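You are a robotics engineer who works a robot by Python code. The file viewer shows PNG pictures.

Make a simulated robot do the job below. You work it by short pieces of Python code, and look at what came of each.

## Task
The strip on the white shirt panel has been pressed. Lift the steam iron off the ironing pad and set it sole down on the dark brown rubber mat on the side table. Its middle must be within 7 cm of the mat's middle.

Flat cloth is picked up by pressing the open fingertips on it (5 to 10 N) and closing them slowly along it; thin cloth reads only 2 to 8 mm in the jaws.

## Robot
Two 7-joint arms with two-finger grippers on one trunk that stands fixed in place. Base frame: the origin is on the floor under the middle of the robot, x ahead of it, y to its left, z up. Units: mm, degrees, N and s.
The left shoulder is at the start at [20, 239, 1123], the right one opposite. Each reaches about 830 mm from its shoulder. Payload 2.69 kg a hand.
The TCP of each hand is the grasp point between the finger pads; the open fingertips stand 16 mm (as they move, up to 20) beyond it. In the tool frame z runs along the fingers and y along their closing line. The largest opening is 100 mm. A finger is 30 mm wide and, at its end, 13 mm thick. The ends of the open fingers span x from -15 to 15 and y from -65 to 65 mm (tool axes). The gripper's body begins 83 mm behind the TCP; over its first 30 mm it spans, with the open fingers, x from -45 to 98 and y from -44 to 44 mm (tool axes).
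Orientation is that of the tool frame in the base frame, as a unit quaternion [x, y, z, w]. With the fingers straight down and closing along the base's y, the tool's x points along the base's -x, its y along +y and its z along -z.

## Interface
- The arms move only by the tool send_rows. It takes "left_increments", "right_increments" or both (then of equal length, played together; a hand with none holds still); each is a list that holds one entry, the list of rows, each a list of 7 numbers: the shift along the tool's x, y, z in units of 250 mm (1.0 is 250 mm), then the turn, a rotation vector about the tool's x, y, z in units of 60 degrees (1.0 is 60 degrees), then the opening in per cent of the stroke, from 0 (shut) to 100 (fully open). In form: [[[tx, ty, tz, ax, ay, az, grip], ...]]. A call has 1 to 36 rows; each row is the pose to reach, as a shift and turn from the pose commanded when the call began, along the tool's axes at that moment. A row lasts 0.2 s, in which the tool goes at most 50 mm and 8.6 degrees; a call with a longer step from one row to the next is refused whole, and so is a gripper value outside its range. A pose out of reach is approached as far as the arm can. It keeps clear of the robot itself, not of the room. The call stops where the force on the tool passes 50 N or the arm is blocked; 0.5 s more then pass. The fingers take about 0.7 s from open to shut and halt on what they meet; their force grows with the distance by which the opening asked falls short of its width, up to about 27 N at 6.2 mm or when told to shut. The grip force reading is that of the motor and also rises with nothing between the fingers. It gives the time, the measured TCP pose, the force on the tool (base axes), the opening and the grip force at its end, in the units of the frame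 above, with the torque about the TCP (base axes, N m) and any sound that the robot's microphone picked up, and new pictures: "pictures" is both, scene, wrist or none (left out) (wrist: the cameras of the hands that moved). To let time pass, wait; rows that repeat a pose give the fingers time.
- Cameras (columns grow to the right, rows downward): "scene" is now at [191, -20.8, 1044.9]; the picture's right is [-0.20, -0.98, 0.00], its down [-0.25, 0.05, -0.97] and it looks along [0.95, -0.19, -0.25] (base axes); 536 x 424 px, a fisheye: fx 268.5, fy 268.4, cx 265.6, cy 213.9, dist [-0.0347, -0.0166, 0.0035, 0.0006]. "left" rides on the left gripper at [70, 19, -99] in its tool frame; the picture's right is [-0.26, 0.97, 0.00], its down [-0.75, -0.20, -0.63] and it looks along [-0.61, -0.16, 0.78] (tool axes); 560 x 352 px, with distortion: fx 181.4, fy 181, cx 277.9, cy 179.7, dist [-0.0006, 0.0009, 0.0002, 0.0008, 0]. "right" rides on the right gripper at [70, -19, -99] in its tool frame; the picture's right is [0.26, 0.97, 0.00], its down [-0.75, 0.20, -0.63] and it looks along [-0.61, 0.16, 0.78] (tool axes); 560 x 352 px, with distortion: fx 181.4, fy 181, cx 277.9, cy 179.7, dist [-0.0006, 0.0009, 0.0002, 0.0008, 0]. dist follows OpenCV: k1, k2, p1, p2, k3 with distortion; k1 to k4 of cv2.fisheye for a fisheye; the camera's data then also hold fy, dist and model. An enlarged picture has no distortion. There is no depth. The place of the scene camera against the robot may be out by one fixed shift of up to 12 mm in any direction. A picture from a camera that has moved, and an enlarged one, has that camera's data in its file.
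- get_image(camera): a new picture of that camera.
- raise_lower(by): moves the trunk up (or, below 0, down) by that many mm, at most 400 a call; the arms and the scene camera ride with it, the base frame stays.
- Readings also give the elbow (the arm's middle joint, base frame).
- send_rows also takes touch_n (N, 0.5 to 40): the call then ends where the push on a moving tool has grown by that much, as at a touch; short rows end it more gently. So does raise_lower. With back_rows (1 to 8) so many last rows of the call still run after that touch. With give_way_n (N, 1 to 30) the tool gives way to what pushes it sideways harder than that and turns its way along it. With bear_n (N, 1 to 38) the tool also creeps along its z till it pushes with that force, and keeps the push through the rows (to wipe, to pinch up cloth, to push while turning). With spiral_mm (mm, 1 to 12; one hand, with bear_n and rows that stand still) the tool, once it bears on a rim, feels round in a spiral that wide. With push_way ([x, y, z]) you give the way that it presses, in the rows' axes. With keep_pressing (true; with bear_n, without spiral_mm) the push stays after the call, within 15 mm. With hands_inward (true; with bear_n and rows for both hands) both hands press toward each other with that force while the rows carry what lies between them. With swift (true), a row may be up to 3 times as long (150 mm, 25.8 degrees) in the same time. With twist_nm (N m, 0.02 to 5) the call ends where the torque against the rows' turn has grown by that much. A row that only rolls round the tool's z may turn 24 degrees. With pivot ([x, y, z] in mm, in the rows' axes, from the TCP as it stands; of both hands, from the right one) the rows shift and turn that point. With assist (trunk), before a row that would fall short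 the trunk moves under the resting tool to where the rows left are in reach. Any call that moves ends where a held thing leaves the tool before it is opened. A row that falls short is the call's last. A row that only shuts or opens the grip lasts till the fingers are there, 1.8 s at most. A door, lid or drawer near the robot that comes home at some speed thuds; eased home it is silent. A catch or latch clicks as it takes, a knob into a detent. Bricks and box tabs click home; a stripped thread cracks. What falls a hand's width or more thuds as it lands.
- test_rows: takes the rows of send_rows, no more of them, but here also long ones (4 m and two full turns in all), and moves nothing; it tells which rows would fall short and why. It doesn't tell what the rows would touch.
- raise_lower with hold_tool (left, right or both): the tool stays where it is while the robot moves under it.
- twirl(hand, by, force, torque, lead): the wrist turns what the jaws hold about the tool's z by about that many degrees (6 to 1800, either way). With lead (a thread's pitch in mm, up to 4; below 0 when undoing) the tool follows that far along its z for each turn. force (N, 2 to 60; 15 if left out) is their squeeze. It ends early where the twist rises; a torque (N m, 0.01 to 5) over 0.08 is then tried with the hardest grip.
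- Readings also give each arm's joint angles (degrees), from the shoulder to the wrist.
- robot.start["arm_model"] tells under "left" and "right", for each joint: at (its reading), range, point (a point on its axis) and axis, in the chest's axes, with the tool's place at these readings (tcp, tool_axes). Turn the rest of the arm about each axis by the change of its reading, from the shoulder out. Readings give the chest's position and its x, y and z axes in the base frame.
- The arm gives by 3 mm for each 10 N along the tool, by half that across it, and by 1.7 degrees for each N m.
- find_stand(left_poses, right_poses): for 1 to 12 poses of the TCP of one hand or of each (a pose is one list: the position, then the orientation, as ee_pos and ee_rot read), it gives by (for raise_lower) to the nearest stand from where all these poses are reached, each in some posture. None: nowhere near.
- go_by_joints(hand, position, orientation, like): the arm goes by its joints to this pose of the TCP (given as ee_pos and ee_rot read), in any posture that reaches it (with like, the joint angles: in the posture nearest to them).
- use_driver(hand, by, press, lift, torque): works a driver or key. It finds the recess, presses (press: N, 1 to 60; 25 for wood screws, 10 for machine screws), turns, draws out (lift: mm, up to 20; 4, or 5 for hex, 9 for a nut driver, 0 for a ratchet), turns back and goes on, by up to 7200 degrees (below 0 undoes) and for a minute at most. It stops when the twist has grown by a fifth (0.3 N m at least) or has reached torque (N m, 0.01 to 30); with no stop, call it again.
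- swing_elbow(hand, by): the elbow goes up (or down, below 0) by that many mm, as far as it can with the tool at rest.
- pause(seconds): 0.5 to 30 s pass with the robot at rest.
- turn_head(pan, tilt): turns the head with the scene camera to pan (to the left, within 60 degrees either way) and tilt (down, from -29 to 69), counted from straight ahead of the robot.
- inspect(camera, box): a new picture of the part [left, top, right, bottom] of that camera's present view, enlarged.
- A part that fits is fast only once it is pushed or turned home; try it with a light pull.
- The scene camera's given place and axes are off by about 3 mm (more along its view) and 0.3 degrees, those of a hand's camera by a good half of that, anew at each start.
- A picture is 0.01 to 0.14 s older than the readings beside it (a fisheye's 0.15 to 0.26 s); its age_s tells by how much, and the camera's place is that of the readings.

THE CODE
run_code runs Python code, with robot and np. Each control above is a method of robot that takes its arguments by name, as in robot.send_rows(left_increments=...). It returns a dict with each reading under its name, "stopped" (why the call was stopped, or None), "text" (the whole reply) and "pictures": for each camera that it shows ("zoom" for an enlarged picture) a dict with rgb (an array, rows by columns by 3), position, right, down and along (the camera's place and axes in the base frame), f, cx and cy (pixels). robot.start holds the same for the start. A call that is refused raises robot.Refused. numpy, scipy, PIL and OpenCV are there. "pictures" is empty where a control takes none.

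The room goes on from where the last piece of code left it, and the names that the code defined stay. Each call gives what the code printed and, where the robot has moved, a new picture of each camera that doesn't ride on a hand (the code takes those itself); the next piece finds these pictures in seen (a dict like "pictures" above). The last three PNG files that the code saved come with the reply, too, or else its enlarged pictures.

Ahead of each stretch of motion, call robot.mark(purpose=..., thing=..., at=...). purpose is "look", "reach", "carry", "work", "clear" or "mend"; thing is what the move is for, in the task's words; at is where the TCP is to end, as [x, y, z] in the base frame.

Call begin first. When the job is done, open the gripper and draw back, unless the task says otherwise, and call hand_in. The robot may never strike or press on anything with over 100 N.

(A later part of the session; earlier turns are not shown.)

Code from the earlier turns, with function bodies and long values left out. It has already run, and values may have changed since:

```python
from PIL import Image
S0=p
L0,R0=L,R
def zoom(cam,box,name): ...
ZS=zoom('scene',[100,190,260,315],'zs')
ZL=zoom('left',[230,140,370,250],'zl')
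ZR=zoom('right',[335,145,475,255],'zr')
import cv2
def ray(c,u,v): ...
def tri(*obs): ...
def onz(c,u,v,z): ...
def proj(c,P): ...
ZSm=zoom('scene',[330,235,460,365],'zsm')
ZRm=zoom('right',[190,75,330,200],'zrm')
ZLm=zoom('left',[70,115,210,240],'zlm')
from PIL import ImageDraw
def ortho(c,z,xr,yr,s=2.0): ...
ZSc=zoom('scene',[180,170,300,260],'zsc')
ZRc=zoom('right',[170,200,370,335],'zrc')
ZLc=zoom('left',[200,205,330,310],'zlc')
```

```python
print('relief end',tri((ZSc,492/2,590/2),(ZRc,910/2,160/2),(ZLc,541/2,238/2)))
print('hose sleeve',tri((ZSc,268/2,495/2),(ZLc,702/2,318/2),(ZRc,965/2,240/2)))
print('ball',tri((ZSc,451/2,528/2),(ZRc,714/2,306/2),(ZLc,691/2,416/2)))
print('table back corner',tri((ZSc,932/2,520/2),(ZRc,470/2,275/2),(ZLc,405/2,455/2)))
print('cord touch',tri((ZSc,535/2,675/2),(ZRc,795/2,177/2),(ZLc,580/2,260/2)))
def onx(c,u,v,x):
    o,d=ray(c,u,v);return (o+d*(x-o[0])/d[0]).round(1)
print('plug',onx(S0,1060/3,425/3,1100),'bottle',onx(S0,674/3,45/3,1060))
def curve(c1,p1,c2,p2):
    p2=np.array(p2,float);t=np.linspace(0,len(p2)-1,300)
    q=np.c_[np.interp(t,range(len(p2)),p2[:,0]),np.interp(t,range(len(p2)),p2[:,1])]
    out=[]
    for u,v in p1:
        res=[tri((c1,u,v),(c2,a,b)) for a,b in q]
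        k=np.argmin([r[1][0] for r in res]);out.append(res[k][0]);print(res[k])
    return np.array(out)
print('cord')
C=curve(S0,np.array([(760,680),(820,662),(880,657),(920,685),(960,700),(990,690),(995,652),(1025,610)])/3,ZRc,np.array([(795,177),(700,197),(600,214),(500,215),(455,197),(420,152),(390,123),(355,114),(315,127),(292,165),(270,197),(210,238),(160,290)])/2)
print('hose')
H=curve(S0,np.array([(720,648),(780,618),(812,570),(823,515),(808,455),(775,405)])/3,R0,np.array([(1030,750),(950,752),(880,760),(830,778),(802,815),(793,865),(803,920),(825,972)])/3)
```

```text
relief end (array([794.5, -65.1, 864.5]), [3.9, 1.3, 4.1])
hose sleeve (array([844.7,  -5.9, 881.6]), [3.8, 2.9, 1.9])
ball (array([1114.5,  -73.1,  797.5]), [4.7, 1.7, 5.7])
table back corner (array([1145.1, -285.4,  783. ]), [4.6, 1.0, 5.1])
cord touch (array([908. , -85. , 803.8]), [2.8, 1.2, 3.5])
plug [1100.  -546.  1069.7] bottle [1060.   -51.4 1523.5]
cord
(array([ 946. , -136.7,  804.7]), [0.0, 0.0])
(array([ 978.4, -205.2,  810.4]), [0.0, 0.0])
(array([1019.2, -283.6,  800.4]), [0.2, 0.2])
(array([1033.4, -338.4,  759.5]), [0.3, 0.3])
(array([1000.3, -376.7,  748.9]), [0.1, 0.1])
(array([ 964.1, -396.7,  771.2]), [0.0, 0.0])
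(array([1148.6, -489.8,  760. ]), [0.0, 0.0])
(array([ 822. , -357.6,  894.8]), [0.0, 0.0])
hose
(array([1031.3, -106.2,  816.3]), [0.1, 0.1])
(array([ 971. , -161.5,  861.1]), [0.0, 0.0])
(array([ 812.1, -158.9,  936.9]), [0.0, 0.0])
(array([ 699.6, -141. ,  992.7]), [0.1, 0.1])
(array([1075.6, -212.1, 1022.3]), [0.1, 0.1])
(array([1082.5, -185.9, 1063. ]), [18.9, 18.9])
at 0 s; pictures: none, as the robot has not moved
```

```python
from scipy.spatial.transform import Rotation as Rot, Slerp
from scipy.optimize import least_squares
AM=robot.start['arm_model']['right']
CH=np.array(robot.start['chest position']);CA=np.array(robot.start['chest axes']).T
def fk(q):
    Rm=np.eye(3);t=np.zeros(3);pts=[]
    for i in range(7):
        a=np.array(AM['axis'][i]);a=a/np.linalg.norm(a);p=np.array(AM['point'][i])
        pts.append(CH+CA@(Rm@p+t))
        Ri=Rot.from_rotvec(a*np.radians(q[i]-AM['at'][i])).as_matrix()
        t=Rm@(p-Ri@p)+t;Rm=Rm@Ri
    return CH+CA@(Rm@np.array(AM['tcp'])+t),CA@Rm@np.array(AM['tool_axes']).T,pts
print(fk(AM['at'])[:2])
lo,hi=np.array(AM['range']).T
for e in (2,10,20,30,40,50):
    q=np.array(AM['at']);q[3]=e;P=fk(q)[2];print(e,np.linalg.norm(P[5]-P[1]))
def ik(p,Rm,q0):
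    def f(q):
        a,b,_=fk(q);return np.r_[(a-p),300*Rot.from_matrix(b@Rm.T).as_rotvec(),0.02*(q-q0)]
    r=least_squares(f,np.clip(q0,lo+1,hi-1),bounds=(lo,hi));return r.x,np.linalg.norm(r.fun[:6])
def graspR(roll,pitch,flip=False):
    # handle along +y; roll leans the fingers toward +x, pitch toward the iron's tip
    base=np.array([[0,-1,0],[-1,0,0],[0,0,-1]],float).T
    if flip: base=base@np.diag([-1,-1,1])
    return Rot.from_euler('y',-roll,degrees=True).as_matrix()@Rot.from_euler('x',pitch,degrees=True).as_matrix()@base
G=np.array([673,85,905.])
for roll,pitch in ((30,20),(35,15),(35,20),(40,15),(40,20),(45,10),(30,30),(45,20)):
    Rg=graspR(roll,pitch)
    q,e=ik(G,Rg,np.array(AM['at']))
    w=G-205*Rg[:,2]
    Rp=Rot.from_euler('z',-88,degrees=True).as_matrix()@Rg
    q2,e2=ik(np.array([605,-376,846.]),Rp,q)
    fs=robot.find_stand(right_poses=[list(G)+list(Rot.from_matrix(Rg).as_quat()),[605,-376,846]+list(Rot.from_matrix(Rp).as_quat())])
    print(roll,pitch,Rg[:,2].round(2),round(np.linalg.norm(w-fk(q)[2][1])),q.round(),round(e,1),q2.round(),round(e2,1),fs['text'])
```

```text
(array([ 421.09727, -356.78034, 1116.39071]), array([[-9.99876300e-01,  2.75400000e-05,  1.63072900e-02],
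       [-1.20000000e-07,  1.00000004e+00,  1.59330000e-03],
       [-1.63069700e-02,  1.60328000e-03, -9.99876260e-01]]))
2 621.028299604049
10 622.8951920296461
20 620.9683374557206
30 614.3230738165468
40 603.0102263101035
50 587.1163404776006
30 20 [ 0.47  0.34 -0.81] 614 [ 99. -20.  22.  30. -13. -35. -70.] 0.0 [108. -16. -32.  76.  16. -17. -12.] 0.0 by: None
35 15 [ 0.55  0.26 -0.79] 606 [103. -22.  18.  37. -22. -29. -58.] 0.0 [106. -17. -32.  70.  -1. -26.   4.] 0.0 by: None
35 20 [ 0.54  0.34 -0.77] 602 [103. -18.  25.  41. -23. -25. -63.] 0.0 [106. -19. -34.  76.   6. -17.  -0.] 0.0 by: None
40 15 [ 0.62  0.26 -0.74] 595 [106. -23.  16.  45. -30. -20. -48.] 0.0 [104. -18. -33.  70. -11. -27.  14.] 0.0 by: None
40 20 [ 0.6   0.34 -0.72] 591 [106. -18.  23.  48. -32. -16. -54.] 0.0 [104. -22. -37.  75.  -4. -18.  11.] 0.0 by: -100.0
45 10 [ 0.7   0.17 -0.7 ] 591 [106. -23.  21.  48. -64. -22. -19.] 0.0 [106.  -7. -10.  63. -50. -45.  36.] 0.0 by: None
30 30 [ 0.43  0.5  -0.75] 610 [ 98. -12.  34.  35. -12. -31. -82.] 0.0 [ 111.   29.   27.   85. -117.  -46.   65.] 0.1 by: None
45 20 [ 0.66  0.34 -0.66] 582 [108. -21.  17.  53. -38.  -7. -42.] 0.0 [102. -23. -37.  75. -19. -20.  25.] 0.0 by: -100.0
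at 0 s; pictures: scene
```

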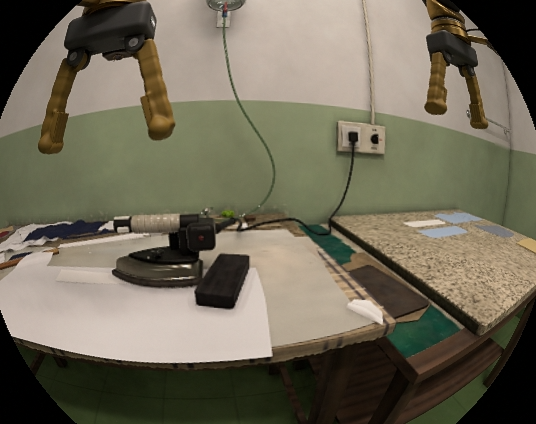

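```python
st=robot.start
def pose(r,h='right'):
    return np.array(r[h+'_ee_pos'],float),Rot.from_quat(r[h+'_ee_rot']).as_matrix()
def row(p0,R0_,p,Rm,g):
    return list(R0_.T@(np.array(p)-p0)/250)+list(Rot.from_matrix(R0_.T@Rm).as_rotvec()/np.radians(60))+[float(g)]
p0,Ra=pose(st)
for roll,pitch in ((30,20),(35,20),(35,25),(40,15),(40,20),(35,30),(30,35),(45,20)):
    Rg=graspR(roll,pitch)
    pre=G-90*Rg[:,2]
    Rp=Rot.from_euler('z',-88,degrees=True).as_matrix()@Rg
    t=robot.test_rows(right_increments=[[row(p0,Ra,pre,Rg,70),row(p0,Ra,G,Rg,70),row(p0,Ra,G+[0,0,70],Rg,70),row(p0,Ra,[605,-376,960],Rp,70),row(p0,Ra,[605,-376,846],Rp,70)]])
    print(roll,pitch,t['text'])
    print('  stand grasp',robot.find_stand(right_poses=[list(G)+list(Rot.from_matrix(Rg).as_quat())])['text'],'place',robot.find_stand(right_poses=[[605,-376,846]+list(Rot.from_matrix(Rp).as_quat())])['text'])
```

```text
30 20 every row is in reach
  stand grasp by: None place by: -100.0
35 20 every row is in reach
  stand grasp by: None place by: -100.0
35 25 every row is in reach
  stand grasp by: None place by: -100.0
40 15 every row is in reach
  stand grasp by: None place by: -100.0
40 20 every row is in reach
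  stand grasp by: 0.0 place by: -100.0
35 30 every row is in reach
  stand grasp by: None place by: 0.0
30 35 every row is in reach
  stand grasp by: None place by: 0.0
45 20 every row is in reach
  stand grasp by: -100.0 place by: -100.0
at 0 s; pictures: scene
```

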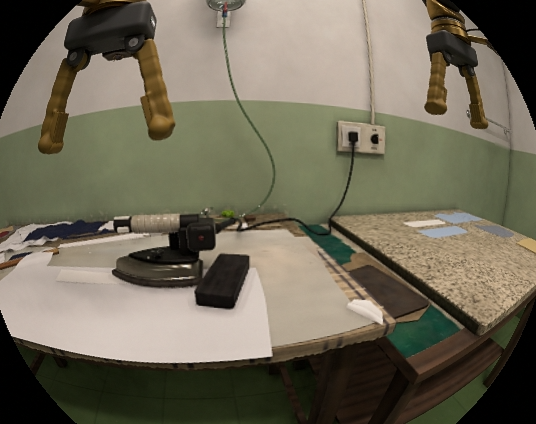

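```python
for roll,pitch in ((0,0),(10,10),(15,15),(20,20),(25,15),(25,20),(30,15),(30,20),(35,15),(35,20),(35,25)):
    Rg=graspR(roll,pitch)
    out=[]
    for dx in (0,10,20,30):
        Gx=G+[dx,0,0]
        pre=Gx-90*Rg[:,2]
        t=robot.test_rows(right_increments=[[row(p0,Ra,pre,Rg,70),row(p0,Ra,Gx,Rg,70),row(p0,Ra,Gx+[0,0,70],Rg,70)]])
        out.append('ok' if t['text'].startswith('every') else t['text'][:260])
        if out[-1]!='ok':break
    print(roll,pitch,out)
r=robot.get_image(camera='right');print(r.keys())
```

```text
0 0 ['right hand would fall short: row 1, 2, 3 (row 1: the arm is stretched; short by 150.0 mm and 27.0 degrees; no clear posture reaches the last pose from here; with assist the robot looks for a place from which the rows are in reach)']
10 10 ['right hand would fall short: row 1, 2, 3 (row 1: the arm is stretched; short by 59.0 mm and 11.0 degrees; no clear posture reaches the last pose from here; with assist the robot looks for a place from which the rows are in reach)']
15 15 ['right hand would fall short: row 1, 2, 3 (row 1: the arm is stretched; short by 11.0 mm and 2.0 degrees; no clear posture reaches the last pose from here; with assist the robot looks for a place from which the rows are in reach)']
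20 20 ['right hand would fall short: row 2, 3 (row 2: the arm is stretched; short by 30.0 mm and 0.0 degrees; no clear posture reaches the last pose from here; it does with the tool turned by [22.0, -20.0, 0.0] degrees about the base axes; with assist the robot looks ']
25 15 ['right hand would fall short: row 2, 3 (row 2: joint 2 at its end (1 is at the shoulder); short by 9.0 mm and 0.0 degrees; no clear posture reaches the last pose from here; it does with the tool turned by [22.0, -21.0, 4.0] degrees about the base axes; with ass']
25 20 ['ok', 'right hand would fall short: row 2, 3 (row 2: the arm is stretched; short by 17.0 mm and 0.0 degrees; no clear posture reaches the last pose from here; it does with the tool turned by [22.0, -20.0, 2.0] degrees about the base axes; with assist the robot looks ']
30 15 ['ok', 'ok', 'right hand would fall short: row 2, 3 (row 2: joint 2 at its end (1 is at the shoulder); short by 16.0 mm and 0.0 degrees; no clear posture reaches the last pose from here; it does with the tool turned by [4.0, -29.0, -7.0] degrees about the base axes; with as']
30 20 ['ok', 'ok', 'right hand would fall short: row 2, 3 (row 2: the arm is stretched; short by 8.0 mm and 0.0 degrees; no clear posture reaches the last pose from here; it does with the tool turned by [5.0, -28.0, -9.0] degrees about the base axes; with assist the robot looks f']
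35 15 ['ok', 'ok', 'ok', 'right hand would fall short: row 2, 3 (row 2: joint 2 at its end (1 is at the shoulder); short by 9.0 mm and 0.0 degrees; no clear posture reaches the last pose from here; it does with the tool turned by [4.0, -29.0, -6.0] degrees about the base axes; with ass']
35 20 ['ok', 'ok', 'ok', "right hand would fall short: row 3 (row 3: the arm would meet the robot's body; short by 38.0 mm and 0.0 degrees; another posture of the arm reaches the last pose; with assist the robot looks for a place from which the rows are in reach)"]
35 25 ['ok', 'ok', 'ok', 'ok']
dict_keys(['stopped', 'text', 'taken', 'pictures'])
at 0 s; pictures: scene
```

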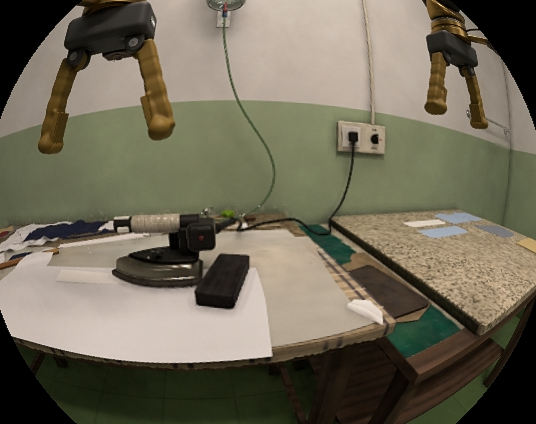

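```python
ZS2=zoom('scene',[105,195,215,295],'zs2')
ZL2=zoom('left',[258,165,362,235],'zl2')
ZR2=zoom('right',[370,180,460,245],'zr2')
for n in ('zs2','zl2','zr2'):
    im=Image.open(n+'.png');im.resize((im.width*2,im.height*2),Image.LANCZOS).save(n+'.png')
```

```text
zs2 (536, 536, 3) {'position': array([ 191. ,  -20.8, 1044.9]), 'right': array([-0.1977, -0.9803,  0.0034]), 'down': array([-0.25  ,  0.0471, -0.9671]), 'along': array([ 0.9478, -0.1921, -0.2544]), 'f': 1001.7, 'cx': 727.6, 'cy': 125.1, 'age_s': 0.199}
zl2 (350, 560, 3) {'position': array([ 352.1,  100.7, 1158.2]), 'right': array([0.2579, 0.9662, 0.0034]), 'down': array([ 0.7506, -0.2026,  0.6289]), 'along': array([ 0.6084, -0.1596, -0.7774]), 'f': 904.5, 'cx': 120.0, 'cy': 73.6, 'age_s': 0.035}
zr2 (350, 560, 3) {'position': array([ 371.7, -375.7, 1207.5]), 'right': array([-0.2581,  0.9662,  0.0018]), 'down': array([0.7502, 0.1993, 0.6304]), 'along': array([ 0.6088,  0.164 , -0.7762]), 'f': 975.2, 'cx': -455.7, 'cy': -1.5, 'age_s': 0.041}
at 0 s; pictures: zs2.png, zl2.png, zr2.png
```

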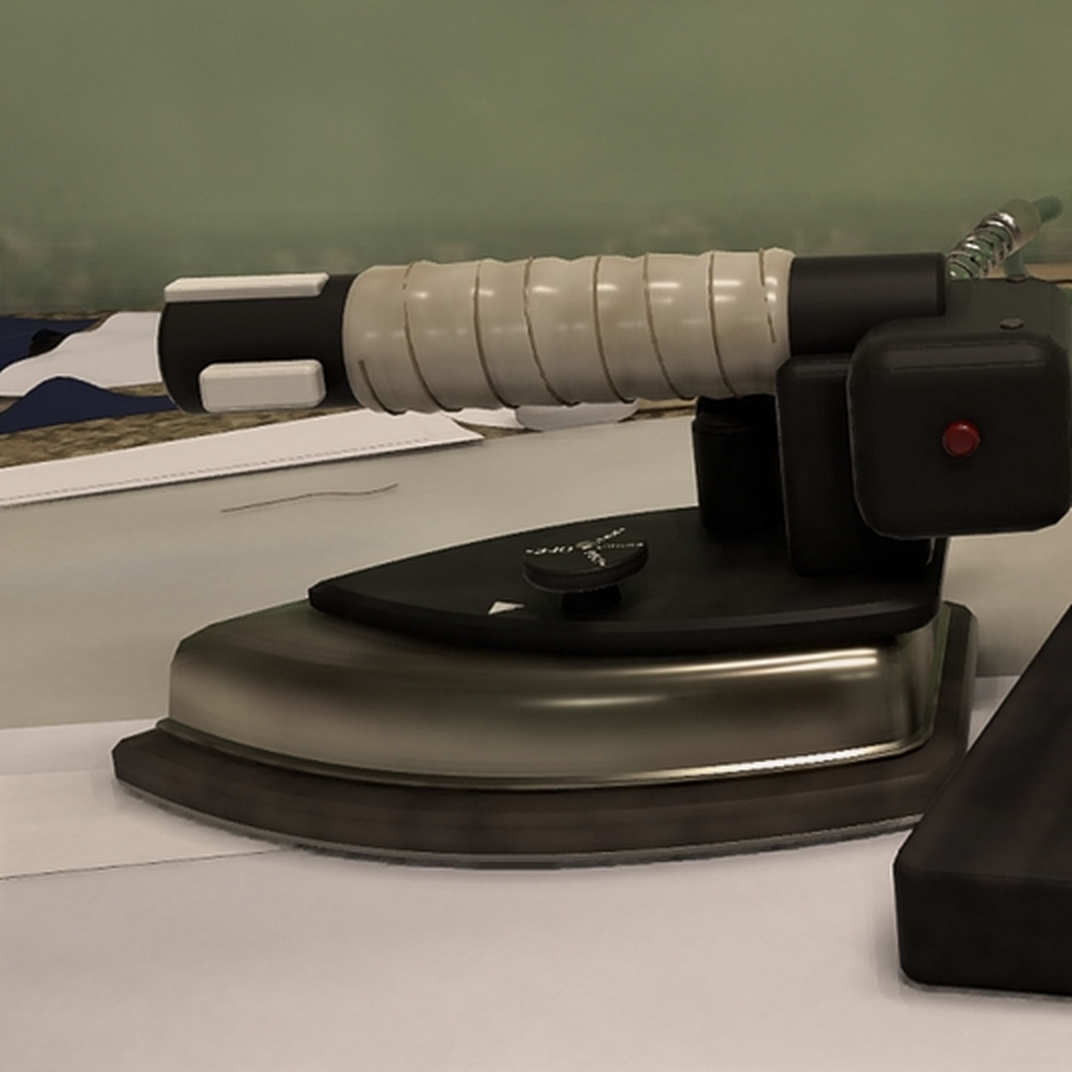

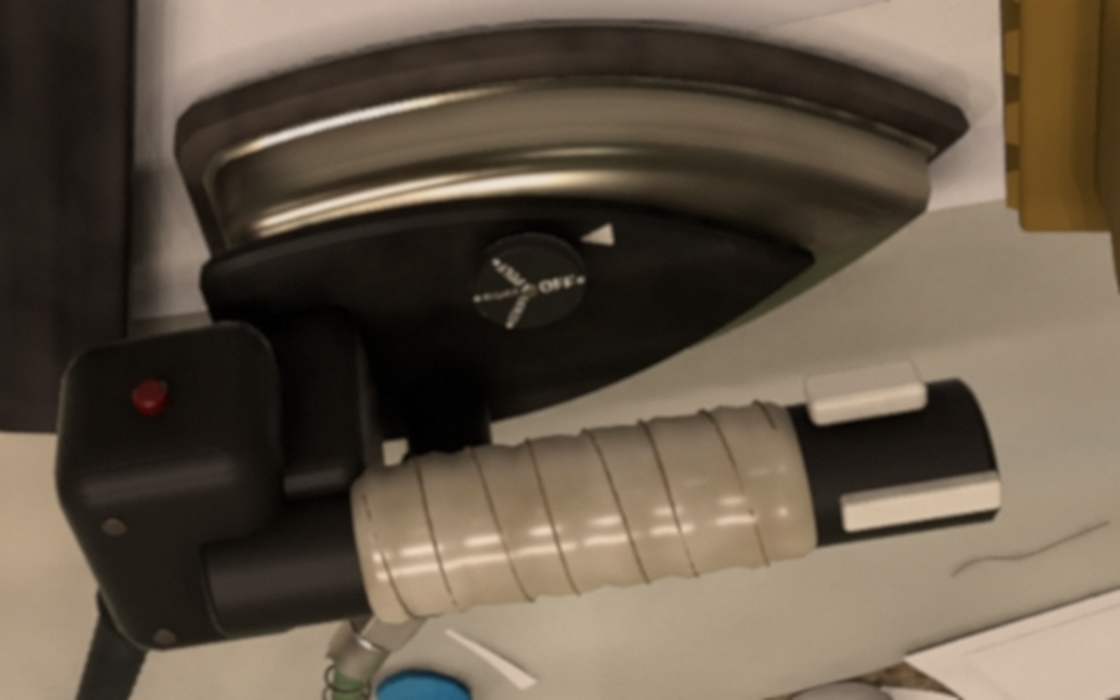

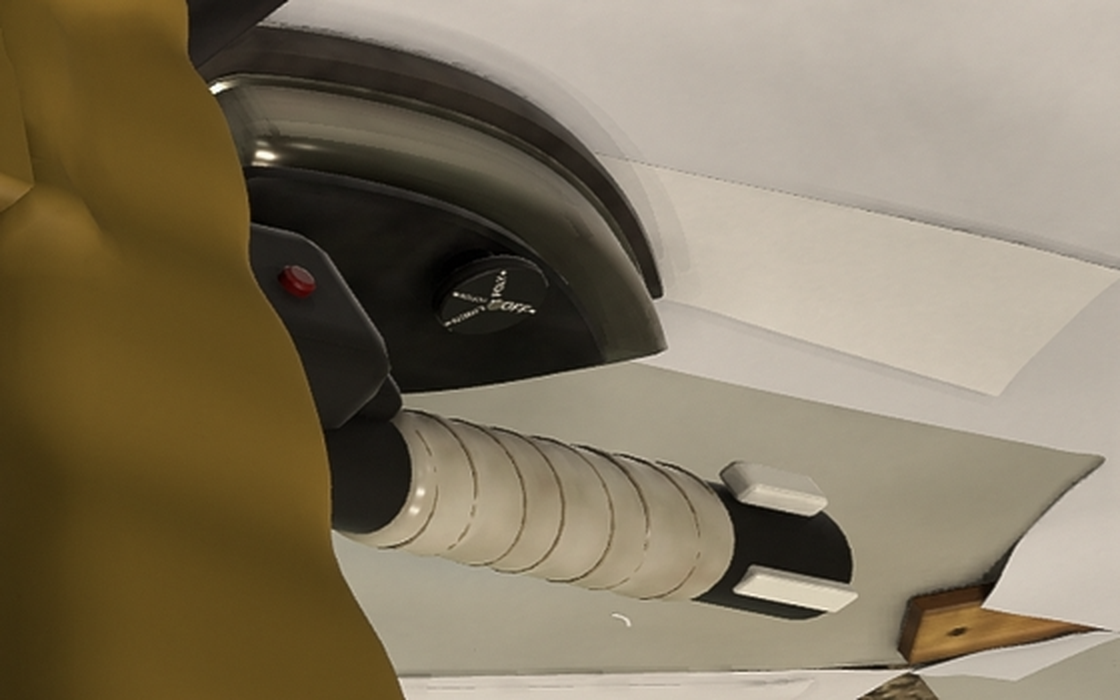

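```python
pts={'lamp':((961,439),(149,398),(296,281)),'dial':((586,546),(530,289),(495,304)),'dialOFF':((528,552),(581,280),(533,311)),
 'topfront':((165,290),(999,490),(850,602)),'toprear':((322,285),(845,515),(745,581))}
for k,(s_,l_,r_) in pts.items():
    a=tri((ZL2,l_[0]/2,l_[1]/2),(ZR2,r_[0]/2,r_[1]/2));print(k,a,'scene px diff',(proj(ZS2,a[0])*2-s_).round(1))
obs=[(ZS2,[(400,267),(580,259),(760,252),(400,410),(580,402),(740,396)]),(ZL2,[(400,463),(560,437),(720,409),(440,611),(600,590),(760,562)]),(ZR2,[(450,421),(560,445),(680,471),(420,554),(520,573),(650,597)])]
def fit(obs):
    def f(x):
        A=np.array([x[0],90,x[1]]);D=np.array([x[2],1,0]);D/=np.linalg.norm(D);out=[]
        for c,ps in obs:
            for u,v in ps:
                o,d=ray(c,u/2,v/2);n=np.cross(d,D);n/=np.linalg.norm(n);out.append(abs((o-A)@n)-x[3])
        return out
    r=least_squares(f,[673,905,0,18]);return r.x.round(3),r.fun.round(1)
print(fit(obs));print(fit(obs[1:]));print(fit(obs[:2]))
for z in (790,795):
    print('sole',z,[onz(ZL2,u/2,v/2,z) for u,v in ((190,105),(400,42),(600,20),(800,45),(955,105))])
    print('soleS',z,[onz(ZS2,u/2,v/2,z) for u,v in ((118,785),(300,848),(550,868),(900,828))])
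```

```text
lamp (array([638.8,   4.5, 877.8]), [1.8, 1.8]) scene px diff [ 0.4 31.6]
dial (array([653.9,  92.2, 851.5]), [2.2, 2.2]) scene px diff [-2.9 33.5]
dialOFF (array([653.8, 104.1, 851.6]), [2.0, 2.0]) scene px diff [ 0.3 31.3]
topfront (array([677.6, 179.2, 912.7]), [2.7, 2.7]) scene px diff [ 5.4 28.8]
toprear (array([678.3, 147.8, 911.6]), [2.5, 2.5]) scene px diff [ 0.2 30.2]
(array([6.71308e+02, 9.05844e+02, 1.00000e-03, 1.65980e+01]), array([ 1. ,  1. ,  0.7, -1.3, -0.7,  0. ,  3.8,  3.3,  3.2, -4.2, -3.2,
       -3.6, -2.1, -2.8, -3.5,  2.6,  2.9,  3.1]))
(array([7.11554e+02, 8.68884e+02, 1.80000e-02, 1.87410e+01]), array([-0.1, -0.2,  0.1, -0.4,  0.5, -0.4,  0.4,  0.1, -0.2,  0.2,  0.2,
       -0.1]))
(array([6.60851e+02, 9.09665e+02, 2.00000e-02, 1.61840e+01]), array([ 0.1,  0.2,  0.2, -0.2,  0.1,  0.6, -0.2, -0.3,  0. , -0.3,  0.3,
       -0.4]))
sole 790 [array([623.4,  16.3, 790. ]), array([618. ,  72.5, 790. ]), array([624.3, 121.7, 790. ]), array([645. , 169.2, 790. ]), array([674.7, 206.4, 790. ])]
soleS 790 [array([692.6, 214.3, 790. ]), array([652.8, 160.3, 790. ]), array([632.6, 101.3, 790. ]), array([634.9,  23.6, 790. ])]
sole 795 [array([619.7,  17.4, 795. ]), array([614.4,  72.9, 795. ]), array([620.6, 121.5, 795. ]), array([641. , 168.2, 795. ]), array([670.3, 205. , 795. ])]
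soleS 795 [array([682.7, 209.7, 795. ]), array([643.7, 156.8, 795. ]), array([623.9,  98.9, 795. ]), array([626.2,  22.8, 795. ])]
at 0 s; pictures: none, as the robot has not moved
```

```python
T=[[('s',ZS2,s_[0]/2,s_[1]/2),('l',ZL2,l_[0]/2,l_[1]/2),('r',ZR2,r_[0]/2,r_[1]/2)] for s_,l_,r_ in pts.values()]
def t3(a,b,c): T.append([('s',)+a,('l',)+b,('r',)+c])
t3((ZSm,142,139),(ZLm,316,236),(ZRm,229,211))
t3((ZSm,277,275),(ZLm,216,107),(ZRm,281,40))
t3((ZSm,159,268),(ZLm,264,65),(ZRm,457,51))
t3((S0,817/3,1070/3),(L0,608/3,334/3),(R0,1187/3,328/3))
t3((S0,170/3,843/3),(L0,1241/3,452/3),(ZR,479,189))
t3((ZSc,451/2,528/2),(ZLc,691/2,416/2),(ZRc,714/2,306/2))
t3((ZSc,492/2,590/2),(ZLc,541/2,238/2),(ZRc,910/2,160/2))
t3((ZSc,932/2,520/2),(ZLc,405/2,455/2),(ZRc,470/2,275/2))
t3((ZSm,262,401),(L0,372/3,353/3),(R0,918/3,189/3))
def adj(c,x):
    c=dict(c);Rr=Rot.from_rotvec(np.radians(x[3:6])).as_matrix()
    c['position']=c['position']+x[:3]
    for k in ('right','down','along'):c[k]=Rr@c[k]
    return c
idx={'s':0,'l':6,'r':12}
def f(x):
    out=[]
    for t in T:
        A=np.zeros((3,3));b=np.zeros(3);rs=[]
        for k,c,u,v in t:
            o,d=ray(adj(c,x[idx[k]:idx[k]+6]),u,v);M=np.eye(3)-np.outer(d,d);A+=M;b+=M@o;rs.append((o,M))
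        P=np.linalg.solve(A,b)
        for o,M in rs: out+=list(M@(P-o)/0.8)
    return np.r_[out,x/np.array([7,7,7,.3,.3,.3]+[1.7,1.7,1.7,.2,.2,.2]*2)]
r=least_squares(f,np.zeros(18),loss='soft_l1');X=r.x;print(X.round(2).reshape(3,6))
aS=lambda c:adj(c,X[:6]);aL=lambda c:adj(c,X[6:12]);aR=lambda c:adj(c,X[12:])
for t in T: print(tri(*[(adj(c,X[idx[k]:idx[k]+6]),u,v) for k,c,u,v in t]))
print(fit([(aS(ZS2),obs[0][1]),(aL(ZL2),obs[1][1]),(aR(ZR2),obs[2][1])]))
print('tip',tri((aS(ZS2),113/2,755/2),(aL(ZL2),968/2,125/2)))
print('strip',tri((aS(ZS2),0,879/2),(aS(ZS2),0,879/2+1e-3)) if 0 else '')
for z in (785,790):
    print('sole',z,[onz(aL(ZL2),u/2,v/2,z) for u,v in ((190,105),(400,42),(600,20),(800,45),(955,105))])
    print('soleS',z,[onz(aS(ZS2),u/2,v/2,z) for u,v in ((118,785),(300,848),(550,868),(900,828))])
print([onz(aR(ZRm),u,v,730) for u,v in ((200,54),(357,88),(312,269),(205,268))])
```

```text
[[-1.95 -1.73 -5.7  -0.06  0.03  0.14]
 [-0.04 -0.1   3.11 -0.08 -0.02 -0.1 ]
 [ 0.15  0.2  -1.79 -0.05  0.01  0.01]]
(array([638.9,   3.1, 878.5]), [0.4, 0.2, 0.2])
(array([654.2,  90.7, 852.1]), [0.4, 0.6, 0.3])
(array([654.3, 103.1, 851.8]), [0.4, 0.3, 0.2])
(array([678.5, 179.2, 912.4]), [0.9, 0.9, 0.6])
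(array([678.9, 147.1, 911.8]), [0.3, 0.4, 0.3])
(array([ 658.9, -408.8,  735.6]), [0.6, 0.9, 0.9])
(array([ 484.7, -388.9,  729.4]), [0.8, 0.8, 0.1])
(array([ 444.4, -255.3,  788.8]), [0.4, 0.7, 1.0])
(array([433.4, -80.8, 782.9]), [0.4, 0.5, 0.6])
(array([639.6, 348.8, 790.2]), [2.4, 2.2, 1.5])
(array([1116.4,  -73.7,  794.8]), [0.6, 0.7, 0.4])
(array([795.8, -66. , 861.8]), [0.4, 0.6, 0.3])
(array([1146.1, -286.5,  781.1]), [0.5, 0.5, 0.3])
(array([ 407.7, -300.8,  724.8]), [0.8, 1.7, 1.3])
(array([6.81648e+02, 8.96767e+02, 2.10000e-02, 1.71300e+01]), array([-0. ,  0.2,  0.2, -0.4, -0.2,  0.3,  0.3,  0.2,  0.6, -0.6,  0. ,
       -0.8, -0.1, -0.3, -0.5,  0.6,  0.4,  0. ]))
tip (array([677.9, 207.3, 798.1]), [0.4, 0.4])
strip 
sole 785 [array([629.5,  13.3, 785. ]), array([624. ,  70.8, 785. ]), array([630.5, 121.1, 785. ]), array([651.7, 169.5, 785. ]), array([682.1, 207.6, 785. ])]
soleS 785 [array([687.4, 212.4, 785. ]), array([648.1, 158.6, 785. ]), array([628.3,  99.8, 785. ]), array([631. ,  22.6, 785. ])]
sole 790 [array([625.8,  14.5, 790. ]), array([620.4,  71.2, 790. ]), array([626.8, 120.9, 790. ]), array([647.7, 168.6, 790. ]), array([677.7, 206.1, 790. ])]
soleS 790 [array([677.6, 207.7, 790. ]), array([639.1, 155.1, 790. ]), array([619.7,  97.4, 790. ]), array([622.3,  21.7, 790. ])]
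[array([ 513.9, -455. ,  730. ]), array([ 506. , -313.9,  730. ]), array([ 715.3, -305.2,  730. ]), array([ 746. , -425.8,  730. ])]
at 0 s; pictures: none, as the robot has not moved
```

```python
def Rz(a): return Rot.from_euler('z',a,degrees=True).as_matrix()
def ease(t): return t*t*(3-2*t)
def bez(P,t):
    P=[np.array(p,float) for p in P]
    while len(P)>1: P=[(1-t)*a+t*b for a,b in zip(P[:-1],P[1:])]
    return P[0]
def slerp(Ra_,Rb_,t): return Ra_@Rot.from_rotvec(Rot.from_matrix(Ra_.T@Rb_).as_rotvec()*t).as_matrix()
def rows_of(path,p0,R0_): return [row(p0,R0_,p,Rm,g) for p,Rm,g in path]
def steps(path,p0,R0_):
    P=[(p0,R0_,0)]+list(path)
    return round(max(np.linalg.norm(a[0]-b[0]) for a,b in zip(P[:-1],P[1:])),1),round(max(np.degrees(Rot.from_matrix(a[1].T@b[1]).magnitude()) for a,b in zip(P[:-1],P[1:])),1)
ROLL,PITCH=35,23
Rg=Rz(-0.5)@graspR(ROLL,PITCH)
up=np.array([-np.sin(np.radians(ROLL)),0,np.cos(np.radians(ROLL))])
H0=np.array([680,86,897.])
G=H0+4*up
PRE=G-65*Rg[:,2]
N=20
path1=[]
for i in range(1,N+1):
    s=ease(i/N)
    path1.append((bez([p0,PRE-70*Rg[:,2]+[20,-30,0],PRE],s),slerp(Ra,Rg,s),100-44*min(1,s*1.3)))
print(steps(path1,p0,Ra),PRE,G)
Rp=Rz(-89)@Rg
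rest=[(G,Rg,56),(G+[0,0,35],Rg,0),(G+[0,0,70],Rg,0)]
for s in np.linspace(0,1,9)[1:]:
    rest.append((bez([G+[0,0,70],[650,-150,975],[606,-376,960]],s),Rz(-89*s)@Rg,0))
rest.append((np.array([606,-376,843.]),Rp,0))
print(robot.test_rows(right_increments=[rows_of(path1+rest,p0,Ra)])['text'])
# clearance of the right forearm from the parked left hand
q=np.array(AM['at'])
for p,Rm,g in path1[9::2]+rest[:4]:
    q,e=ik(p-[15,0,-5],Rm,q);P=fk(q)[2];E=P[3]+[15,0,-5];W=P[5]+[15,0,-5]
    seg=[E+(W-E)*t for t in np.linspace(0,1,20)]+[W+(p-W)*t for t in np.linspace(0,.6,10)]
    box=lambda a,l,h:np.linalg.norm(a-np.clip(a,l,h))
    print(p.round(),q.round(),round(min(min(box(a,[408,17,1042],[439,147,1141]),box(a,[325,38,1141],[469,126,1260])) for a in seg)))
```

```text
(np.float64(43.7), np.float64(7.7)) [643.16667554  60.902927   949.28878129] [677.70569425  86.         900.27660818]
every row is in reach
[ 584.  -72. 1016.] [140.  -8.  18.  83. -15. -35. -19.] 131
[610. -17. 993.] [133. -11.  21.  77. -19. -28. -26.] 98
[628.  22. 975.] [128. -12.  24.  73. -24. -23. -34.] 83
[638.  46. 961.] [123. -12.  27.  70. -29. -18. -42.] 80
[642.  57. 952.] [120. -10.  29.  69. -33. -16. -49.] 83
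[643.  61. 949.] [119.  -9.  30.  68. -34. -15. -51.] 85
[678.  86. 900.] [104. -14.  32.  48. -34. -21. -57.] 82
[678.  86. 935.] [108. -13.  34.  49. -34. -24. -57.] 82
[678.  86. 970.] [112. -12.  35.  50. -33. -27. -58.] 82
[671.  27. 971.] [122. -12.  23.  65. -29. -17. -43.] 96
at 0 s; pictures: scene
```

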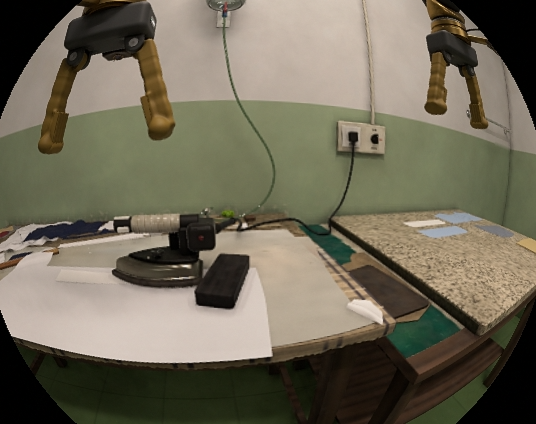

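```python
robot.mark(purpose='reach',thing='steam iron',at=[float(v) for v in G])
r=robot.send_rows(right_increments=[rows_of(path1,p0,Ra)],pictures='wrist')
print(r['text'])
cmd=(PRE.copy(),Rg.copy())
pm,Rm=pose(r);print(pm-PRE,np.degrees(Rot.from_matrix(Rm@Rg.T).as_rotvec()))
R1=robot.get_image(camera='right')['pictures']['right']
L1=robot.get_image(camera='left')['pictures']['left']
def over(c,name,s=3,marks=()):
    im=Image.fromarray(c['rgb']).resize((c['rgb'].shape[1]*s,c['rgb'].shape[0]*s),Image.LANCZOS);d=ImageDraw.Draw(im)
    for P in marks:
        u,v=(proj(c,P)+.5)*s;d.ellipse([u-4,v-4,u+4,v+4],outline=(0,255,255),width=2)
    im.save(name)
MK=[[680,y,897] for y in (45,86,140)]+[[654.2,90.7,852],[638.9,3.1,878.5],[678.5,179,912.4],[678.9,147,911.8]]
over(R1,'r.png',3,MK);over(L1,'l.png',3,MK)
```

```text
time_s: 5.3
left_ee_pos: [422.7, 83.3, 1058.4]
left_ee_rot: [0.0, 1.0, 0.001, -0.001]
left_ft_force: [0.6, -0.1, -0.4]
left_ft_torque: [0.01, 0.0, 0.03]
left_gripper_width: 100.1
left_grip_force: 0.0
left_joint angles: [157.6, -3.5, 25.0, 101.8, -8.2, -55.9, 29.1]
left_elbow: [166.1, 204.9, 1412.3]
right_ee_pos: [640.8, 61.7, 949.2]
right_ee_rot: [0.701, -0.622, 0.077, -0.341]
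right_ft_force: [-0.1, -1.0, 0.9]
right_ft_torque: [0.03, -0.04, -0.01]
right_gripper_width: 55.4
right_grip_force: 0.0
right_joint angles: [121.3, -10.4, 28.6, 70.7, -33.2, -12.8, -50.2]
right_elbow: [301.4, -167.0, 1263.5]
right joints allow a turn about the tool's z of: [110.0, -140.0]
trunk travel left (down, up): [-350.0, 340.0]
chest position: [19.5, -0.8, 1122.8]
chest axes: [[0.9999, -0.0001, -0.0172], [0.0001, 1.0, 0.0], [0.0172, 0.0, 0.9999]]
head pan, tilt: [-11.4, 13.8]
[-2.36667554  0.797073   -0.08878129] [-0.24695849  0.00128256 -0.08086155]
at 5 s; pictures: scene, r.png, l.png
```

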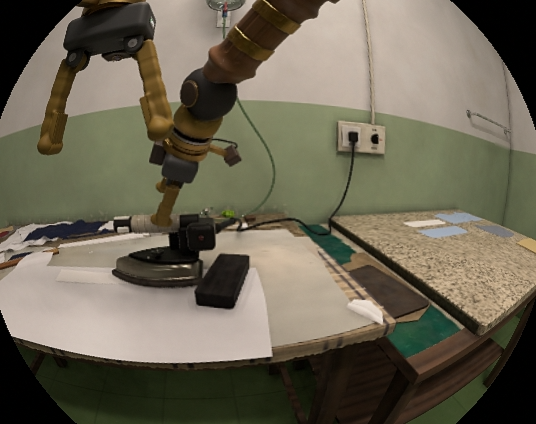

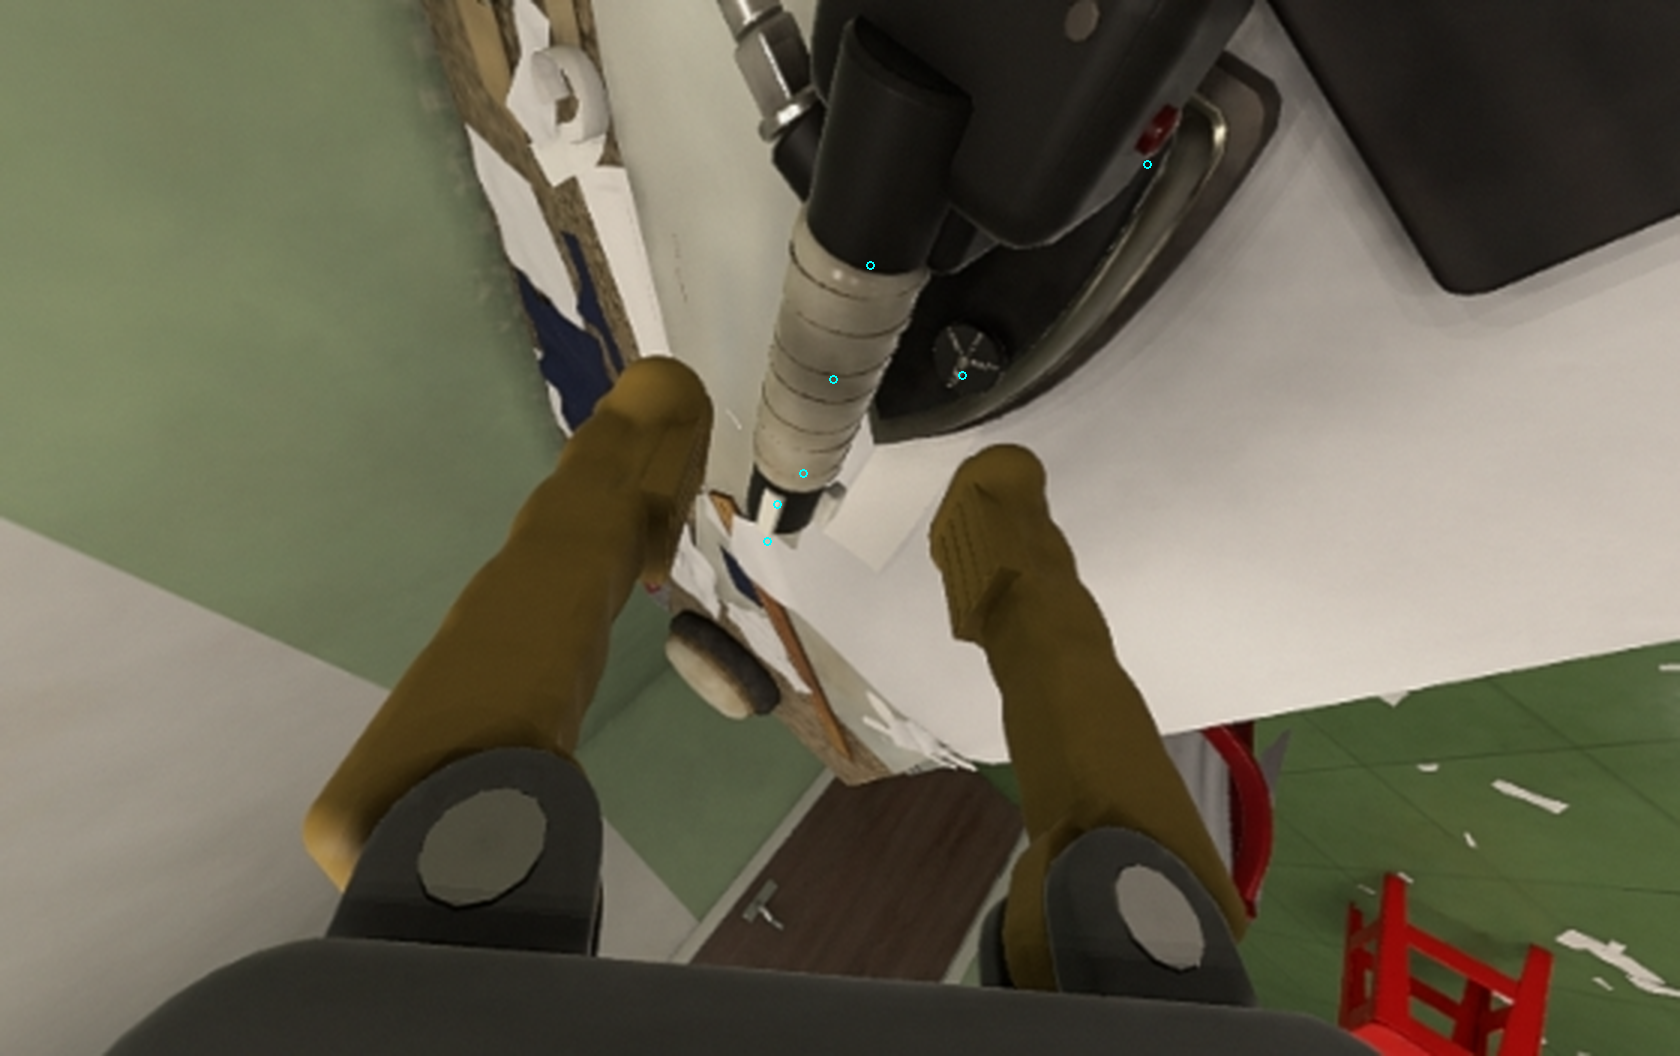

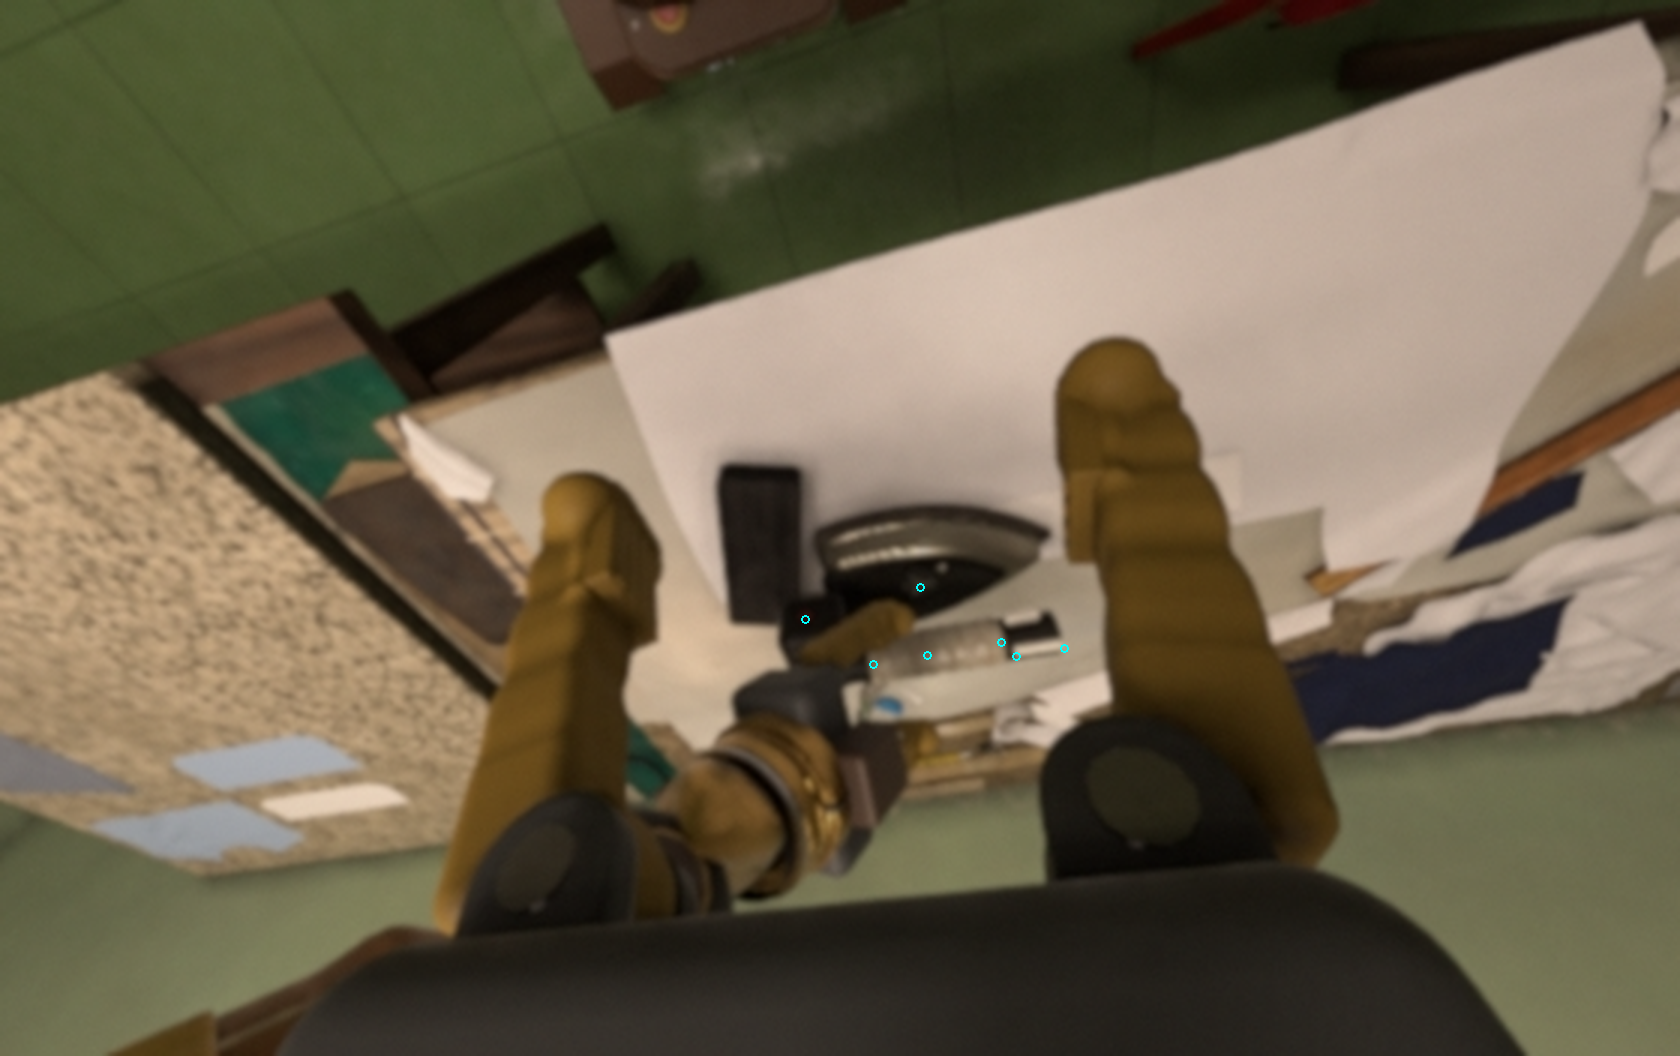

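```python
ZR3=zoom('right',[230,10,420,200],'zr3')
ZS3=zoom('scene',[105,140,255,290],'zs3')
for n in ('zr3','zs3'):
    im=Image.open(n+'.png');im.resize((im.width*2,im.height*2),Image.LANCZOS).save(n+'.png')
o3=(R1,[((u+.5)*2/3-1,(v+.5)*2/3-1) for u,v in [(788,262),(770,350),(755,430),(922,285),(882,370),(853,440)]])
print(fit([(aS(ZS2),obs[0][1]),(aL(ZL2),obs[1][1]),o3]))
print(fit([(aR(ZR2),obs[2][1]),o3]))
print(fit([(aS(ZS2),obs[0][1]),o3]))
print('lamp',tri((R1,1158/3-.33,128/3-.33),(aS(ZS2),961/2,439/2),(aL(ZL2),149/2,398/2)))
print('dial',tri((R1,963/3-.33,361/3-.33),(aS(ZS2),586/2,546/2),(aL(ZL2),530/2,289/2)))
print('lamp on z',onz(R1,1158/3-.33,128/3-.33,878.5),'dial on z',onz(R1,963/3-.33,361/3-.33,852))
```

```text
zr3 (350, 560, 3) {'position': array([ 619.3,  -40.7, 1012.6]), 'right': array([-0.736 , -0.2317, -0.6361]), 'down': array([-0.6602,  0.4534,  0.5988]), 'along': array([ 0.1497,  0.8607, -0.4867]), 'f': 333.1, 'cx': 193.8, 'cy': 312.5, 'age_s': 0.031}
zs3 (536, 536, 3) {'position': array([ 191. ,  -20.7, 1044.9]), 'right': array([-0.1977, -0.9803,  0.0034]), 'down': array([-0.25  ,  0.047 , -0.9671]), 'along': array([ 0.9479, -0.192 , -0.2544]), 'f': 784.5, 'cx': 566.6, 'cy': 263.6, 'age_s': 0.189}
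(array([6.84483e+02, 8.95462e+02, 1.30000e-02, 1.74280e+01]), array([ 0.3,  0.5,  0.4, -1.2, -0.8, -0.3,  1. ,  0.8,  1. , -1.7, -0.9,
       -1.5,  0.8,  1.2,  1.2, -0.2, -0.7,  0. ]))
(array([6.86939e+02, 8.92097e+02, 1.70000e-02, 1.78860e+01]), array([-0. , -0.3, -0.6, -0.5, -0.6, -0.9,  0.5,  0.8,  0.6,  0.3, -0.1,
        0.7]))
(array([6.85011e+02, 8.95942e+02, 1.90000e-02, 1.75200e+01]), array([-0.4, -0.2, -0.2, -0.6, -0.3,  0.2,  0.1,  0.4,  0.3,  0.2, -0.2,
        0.7]))
lamp (array([641.6,   1.4, 876.4]), [2.8, 2.5, 0.7])
dial (array([657.4,  90.4, 849.3]), [2.0, 2.2, 1.0])
lamp on z [641.1  -2.1 878.5] dial on z [656.7  85.7 852. ]
at 5 s; pictures: zr3.png, zs3.png
```

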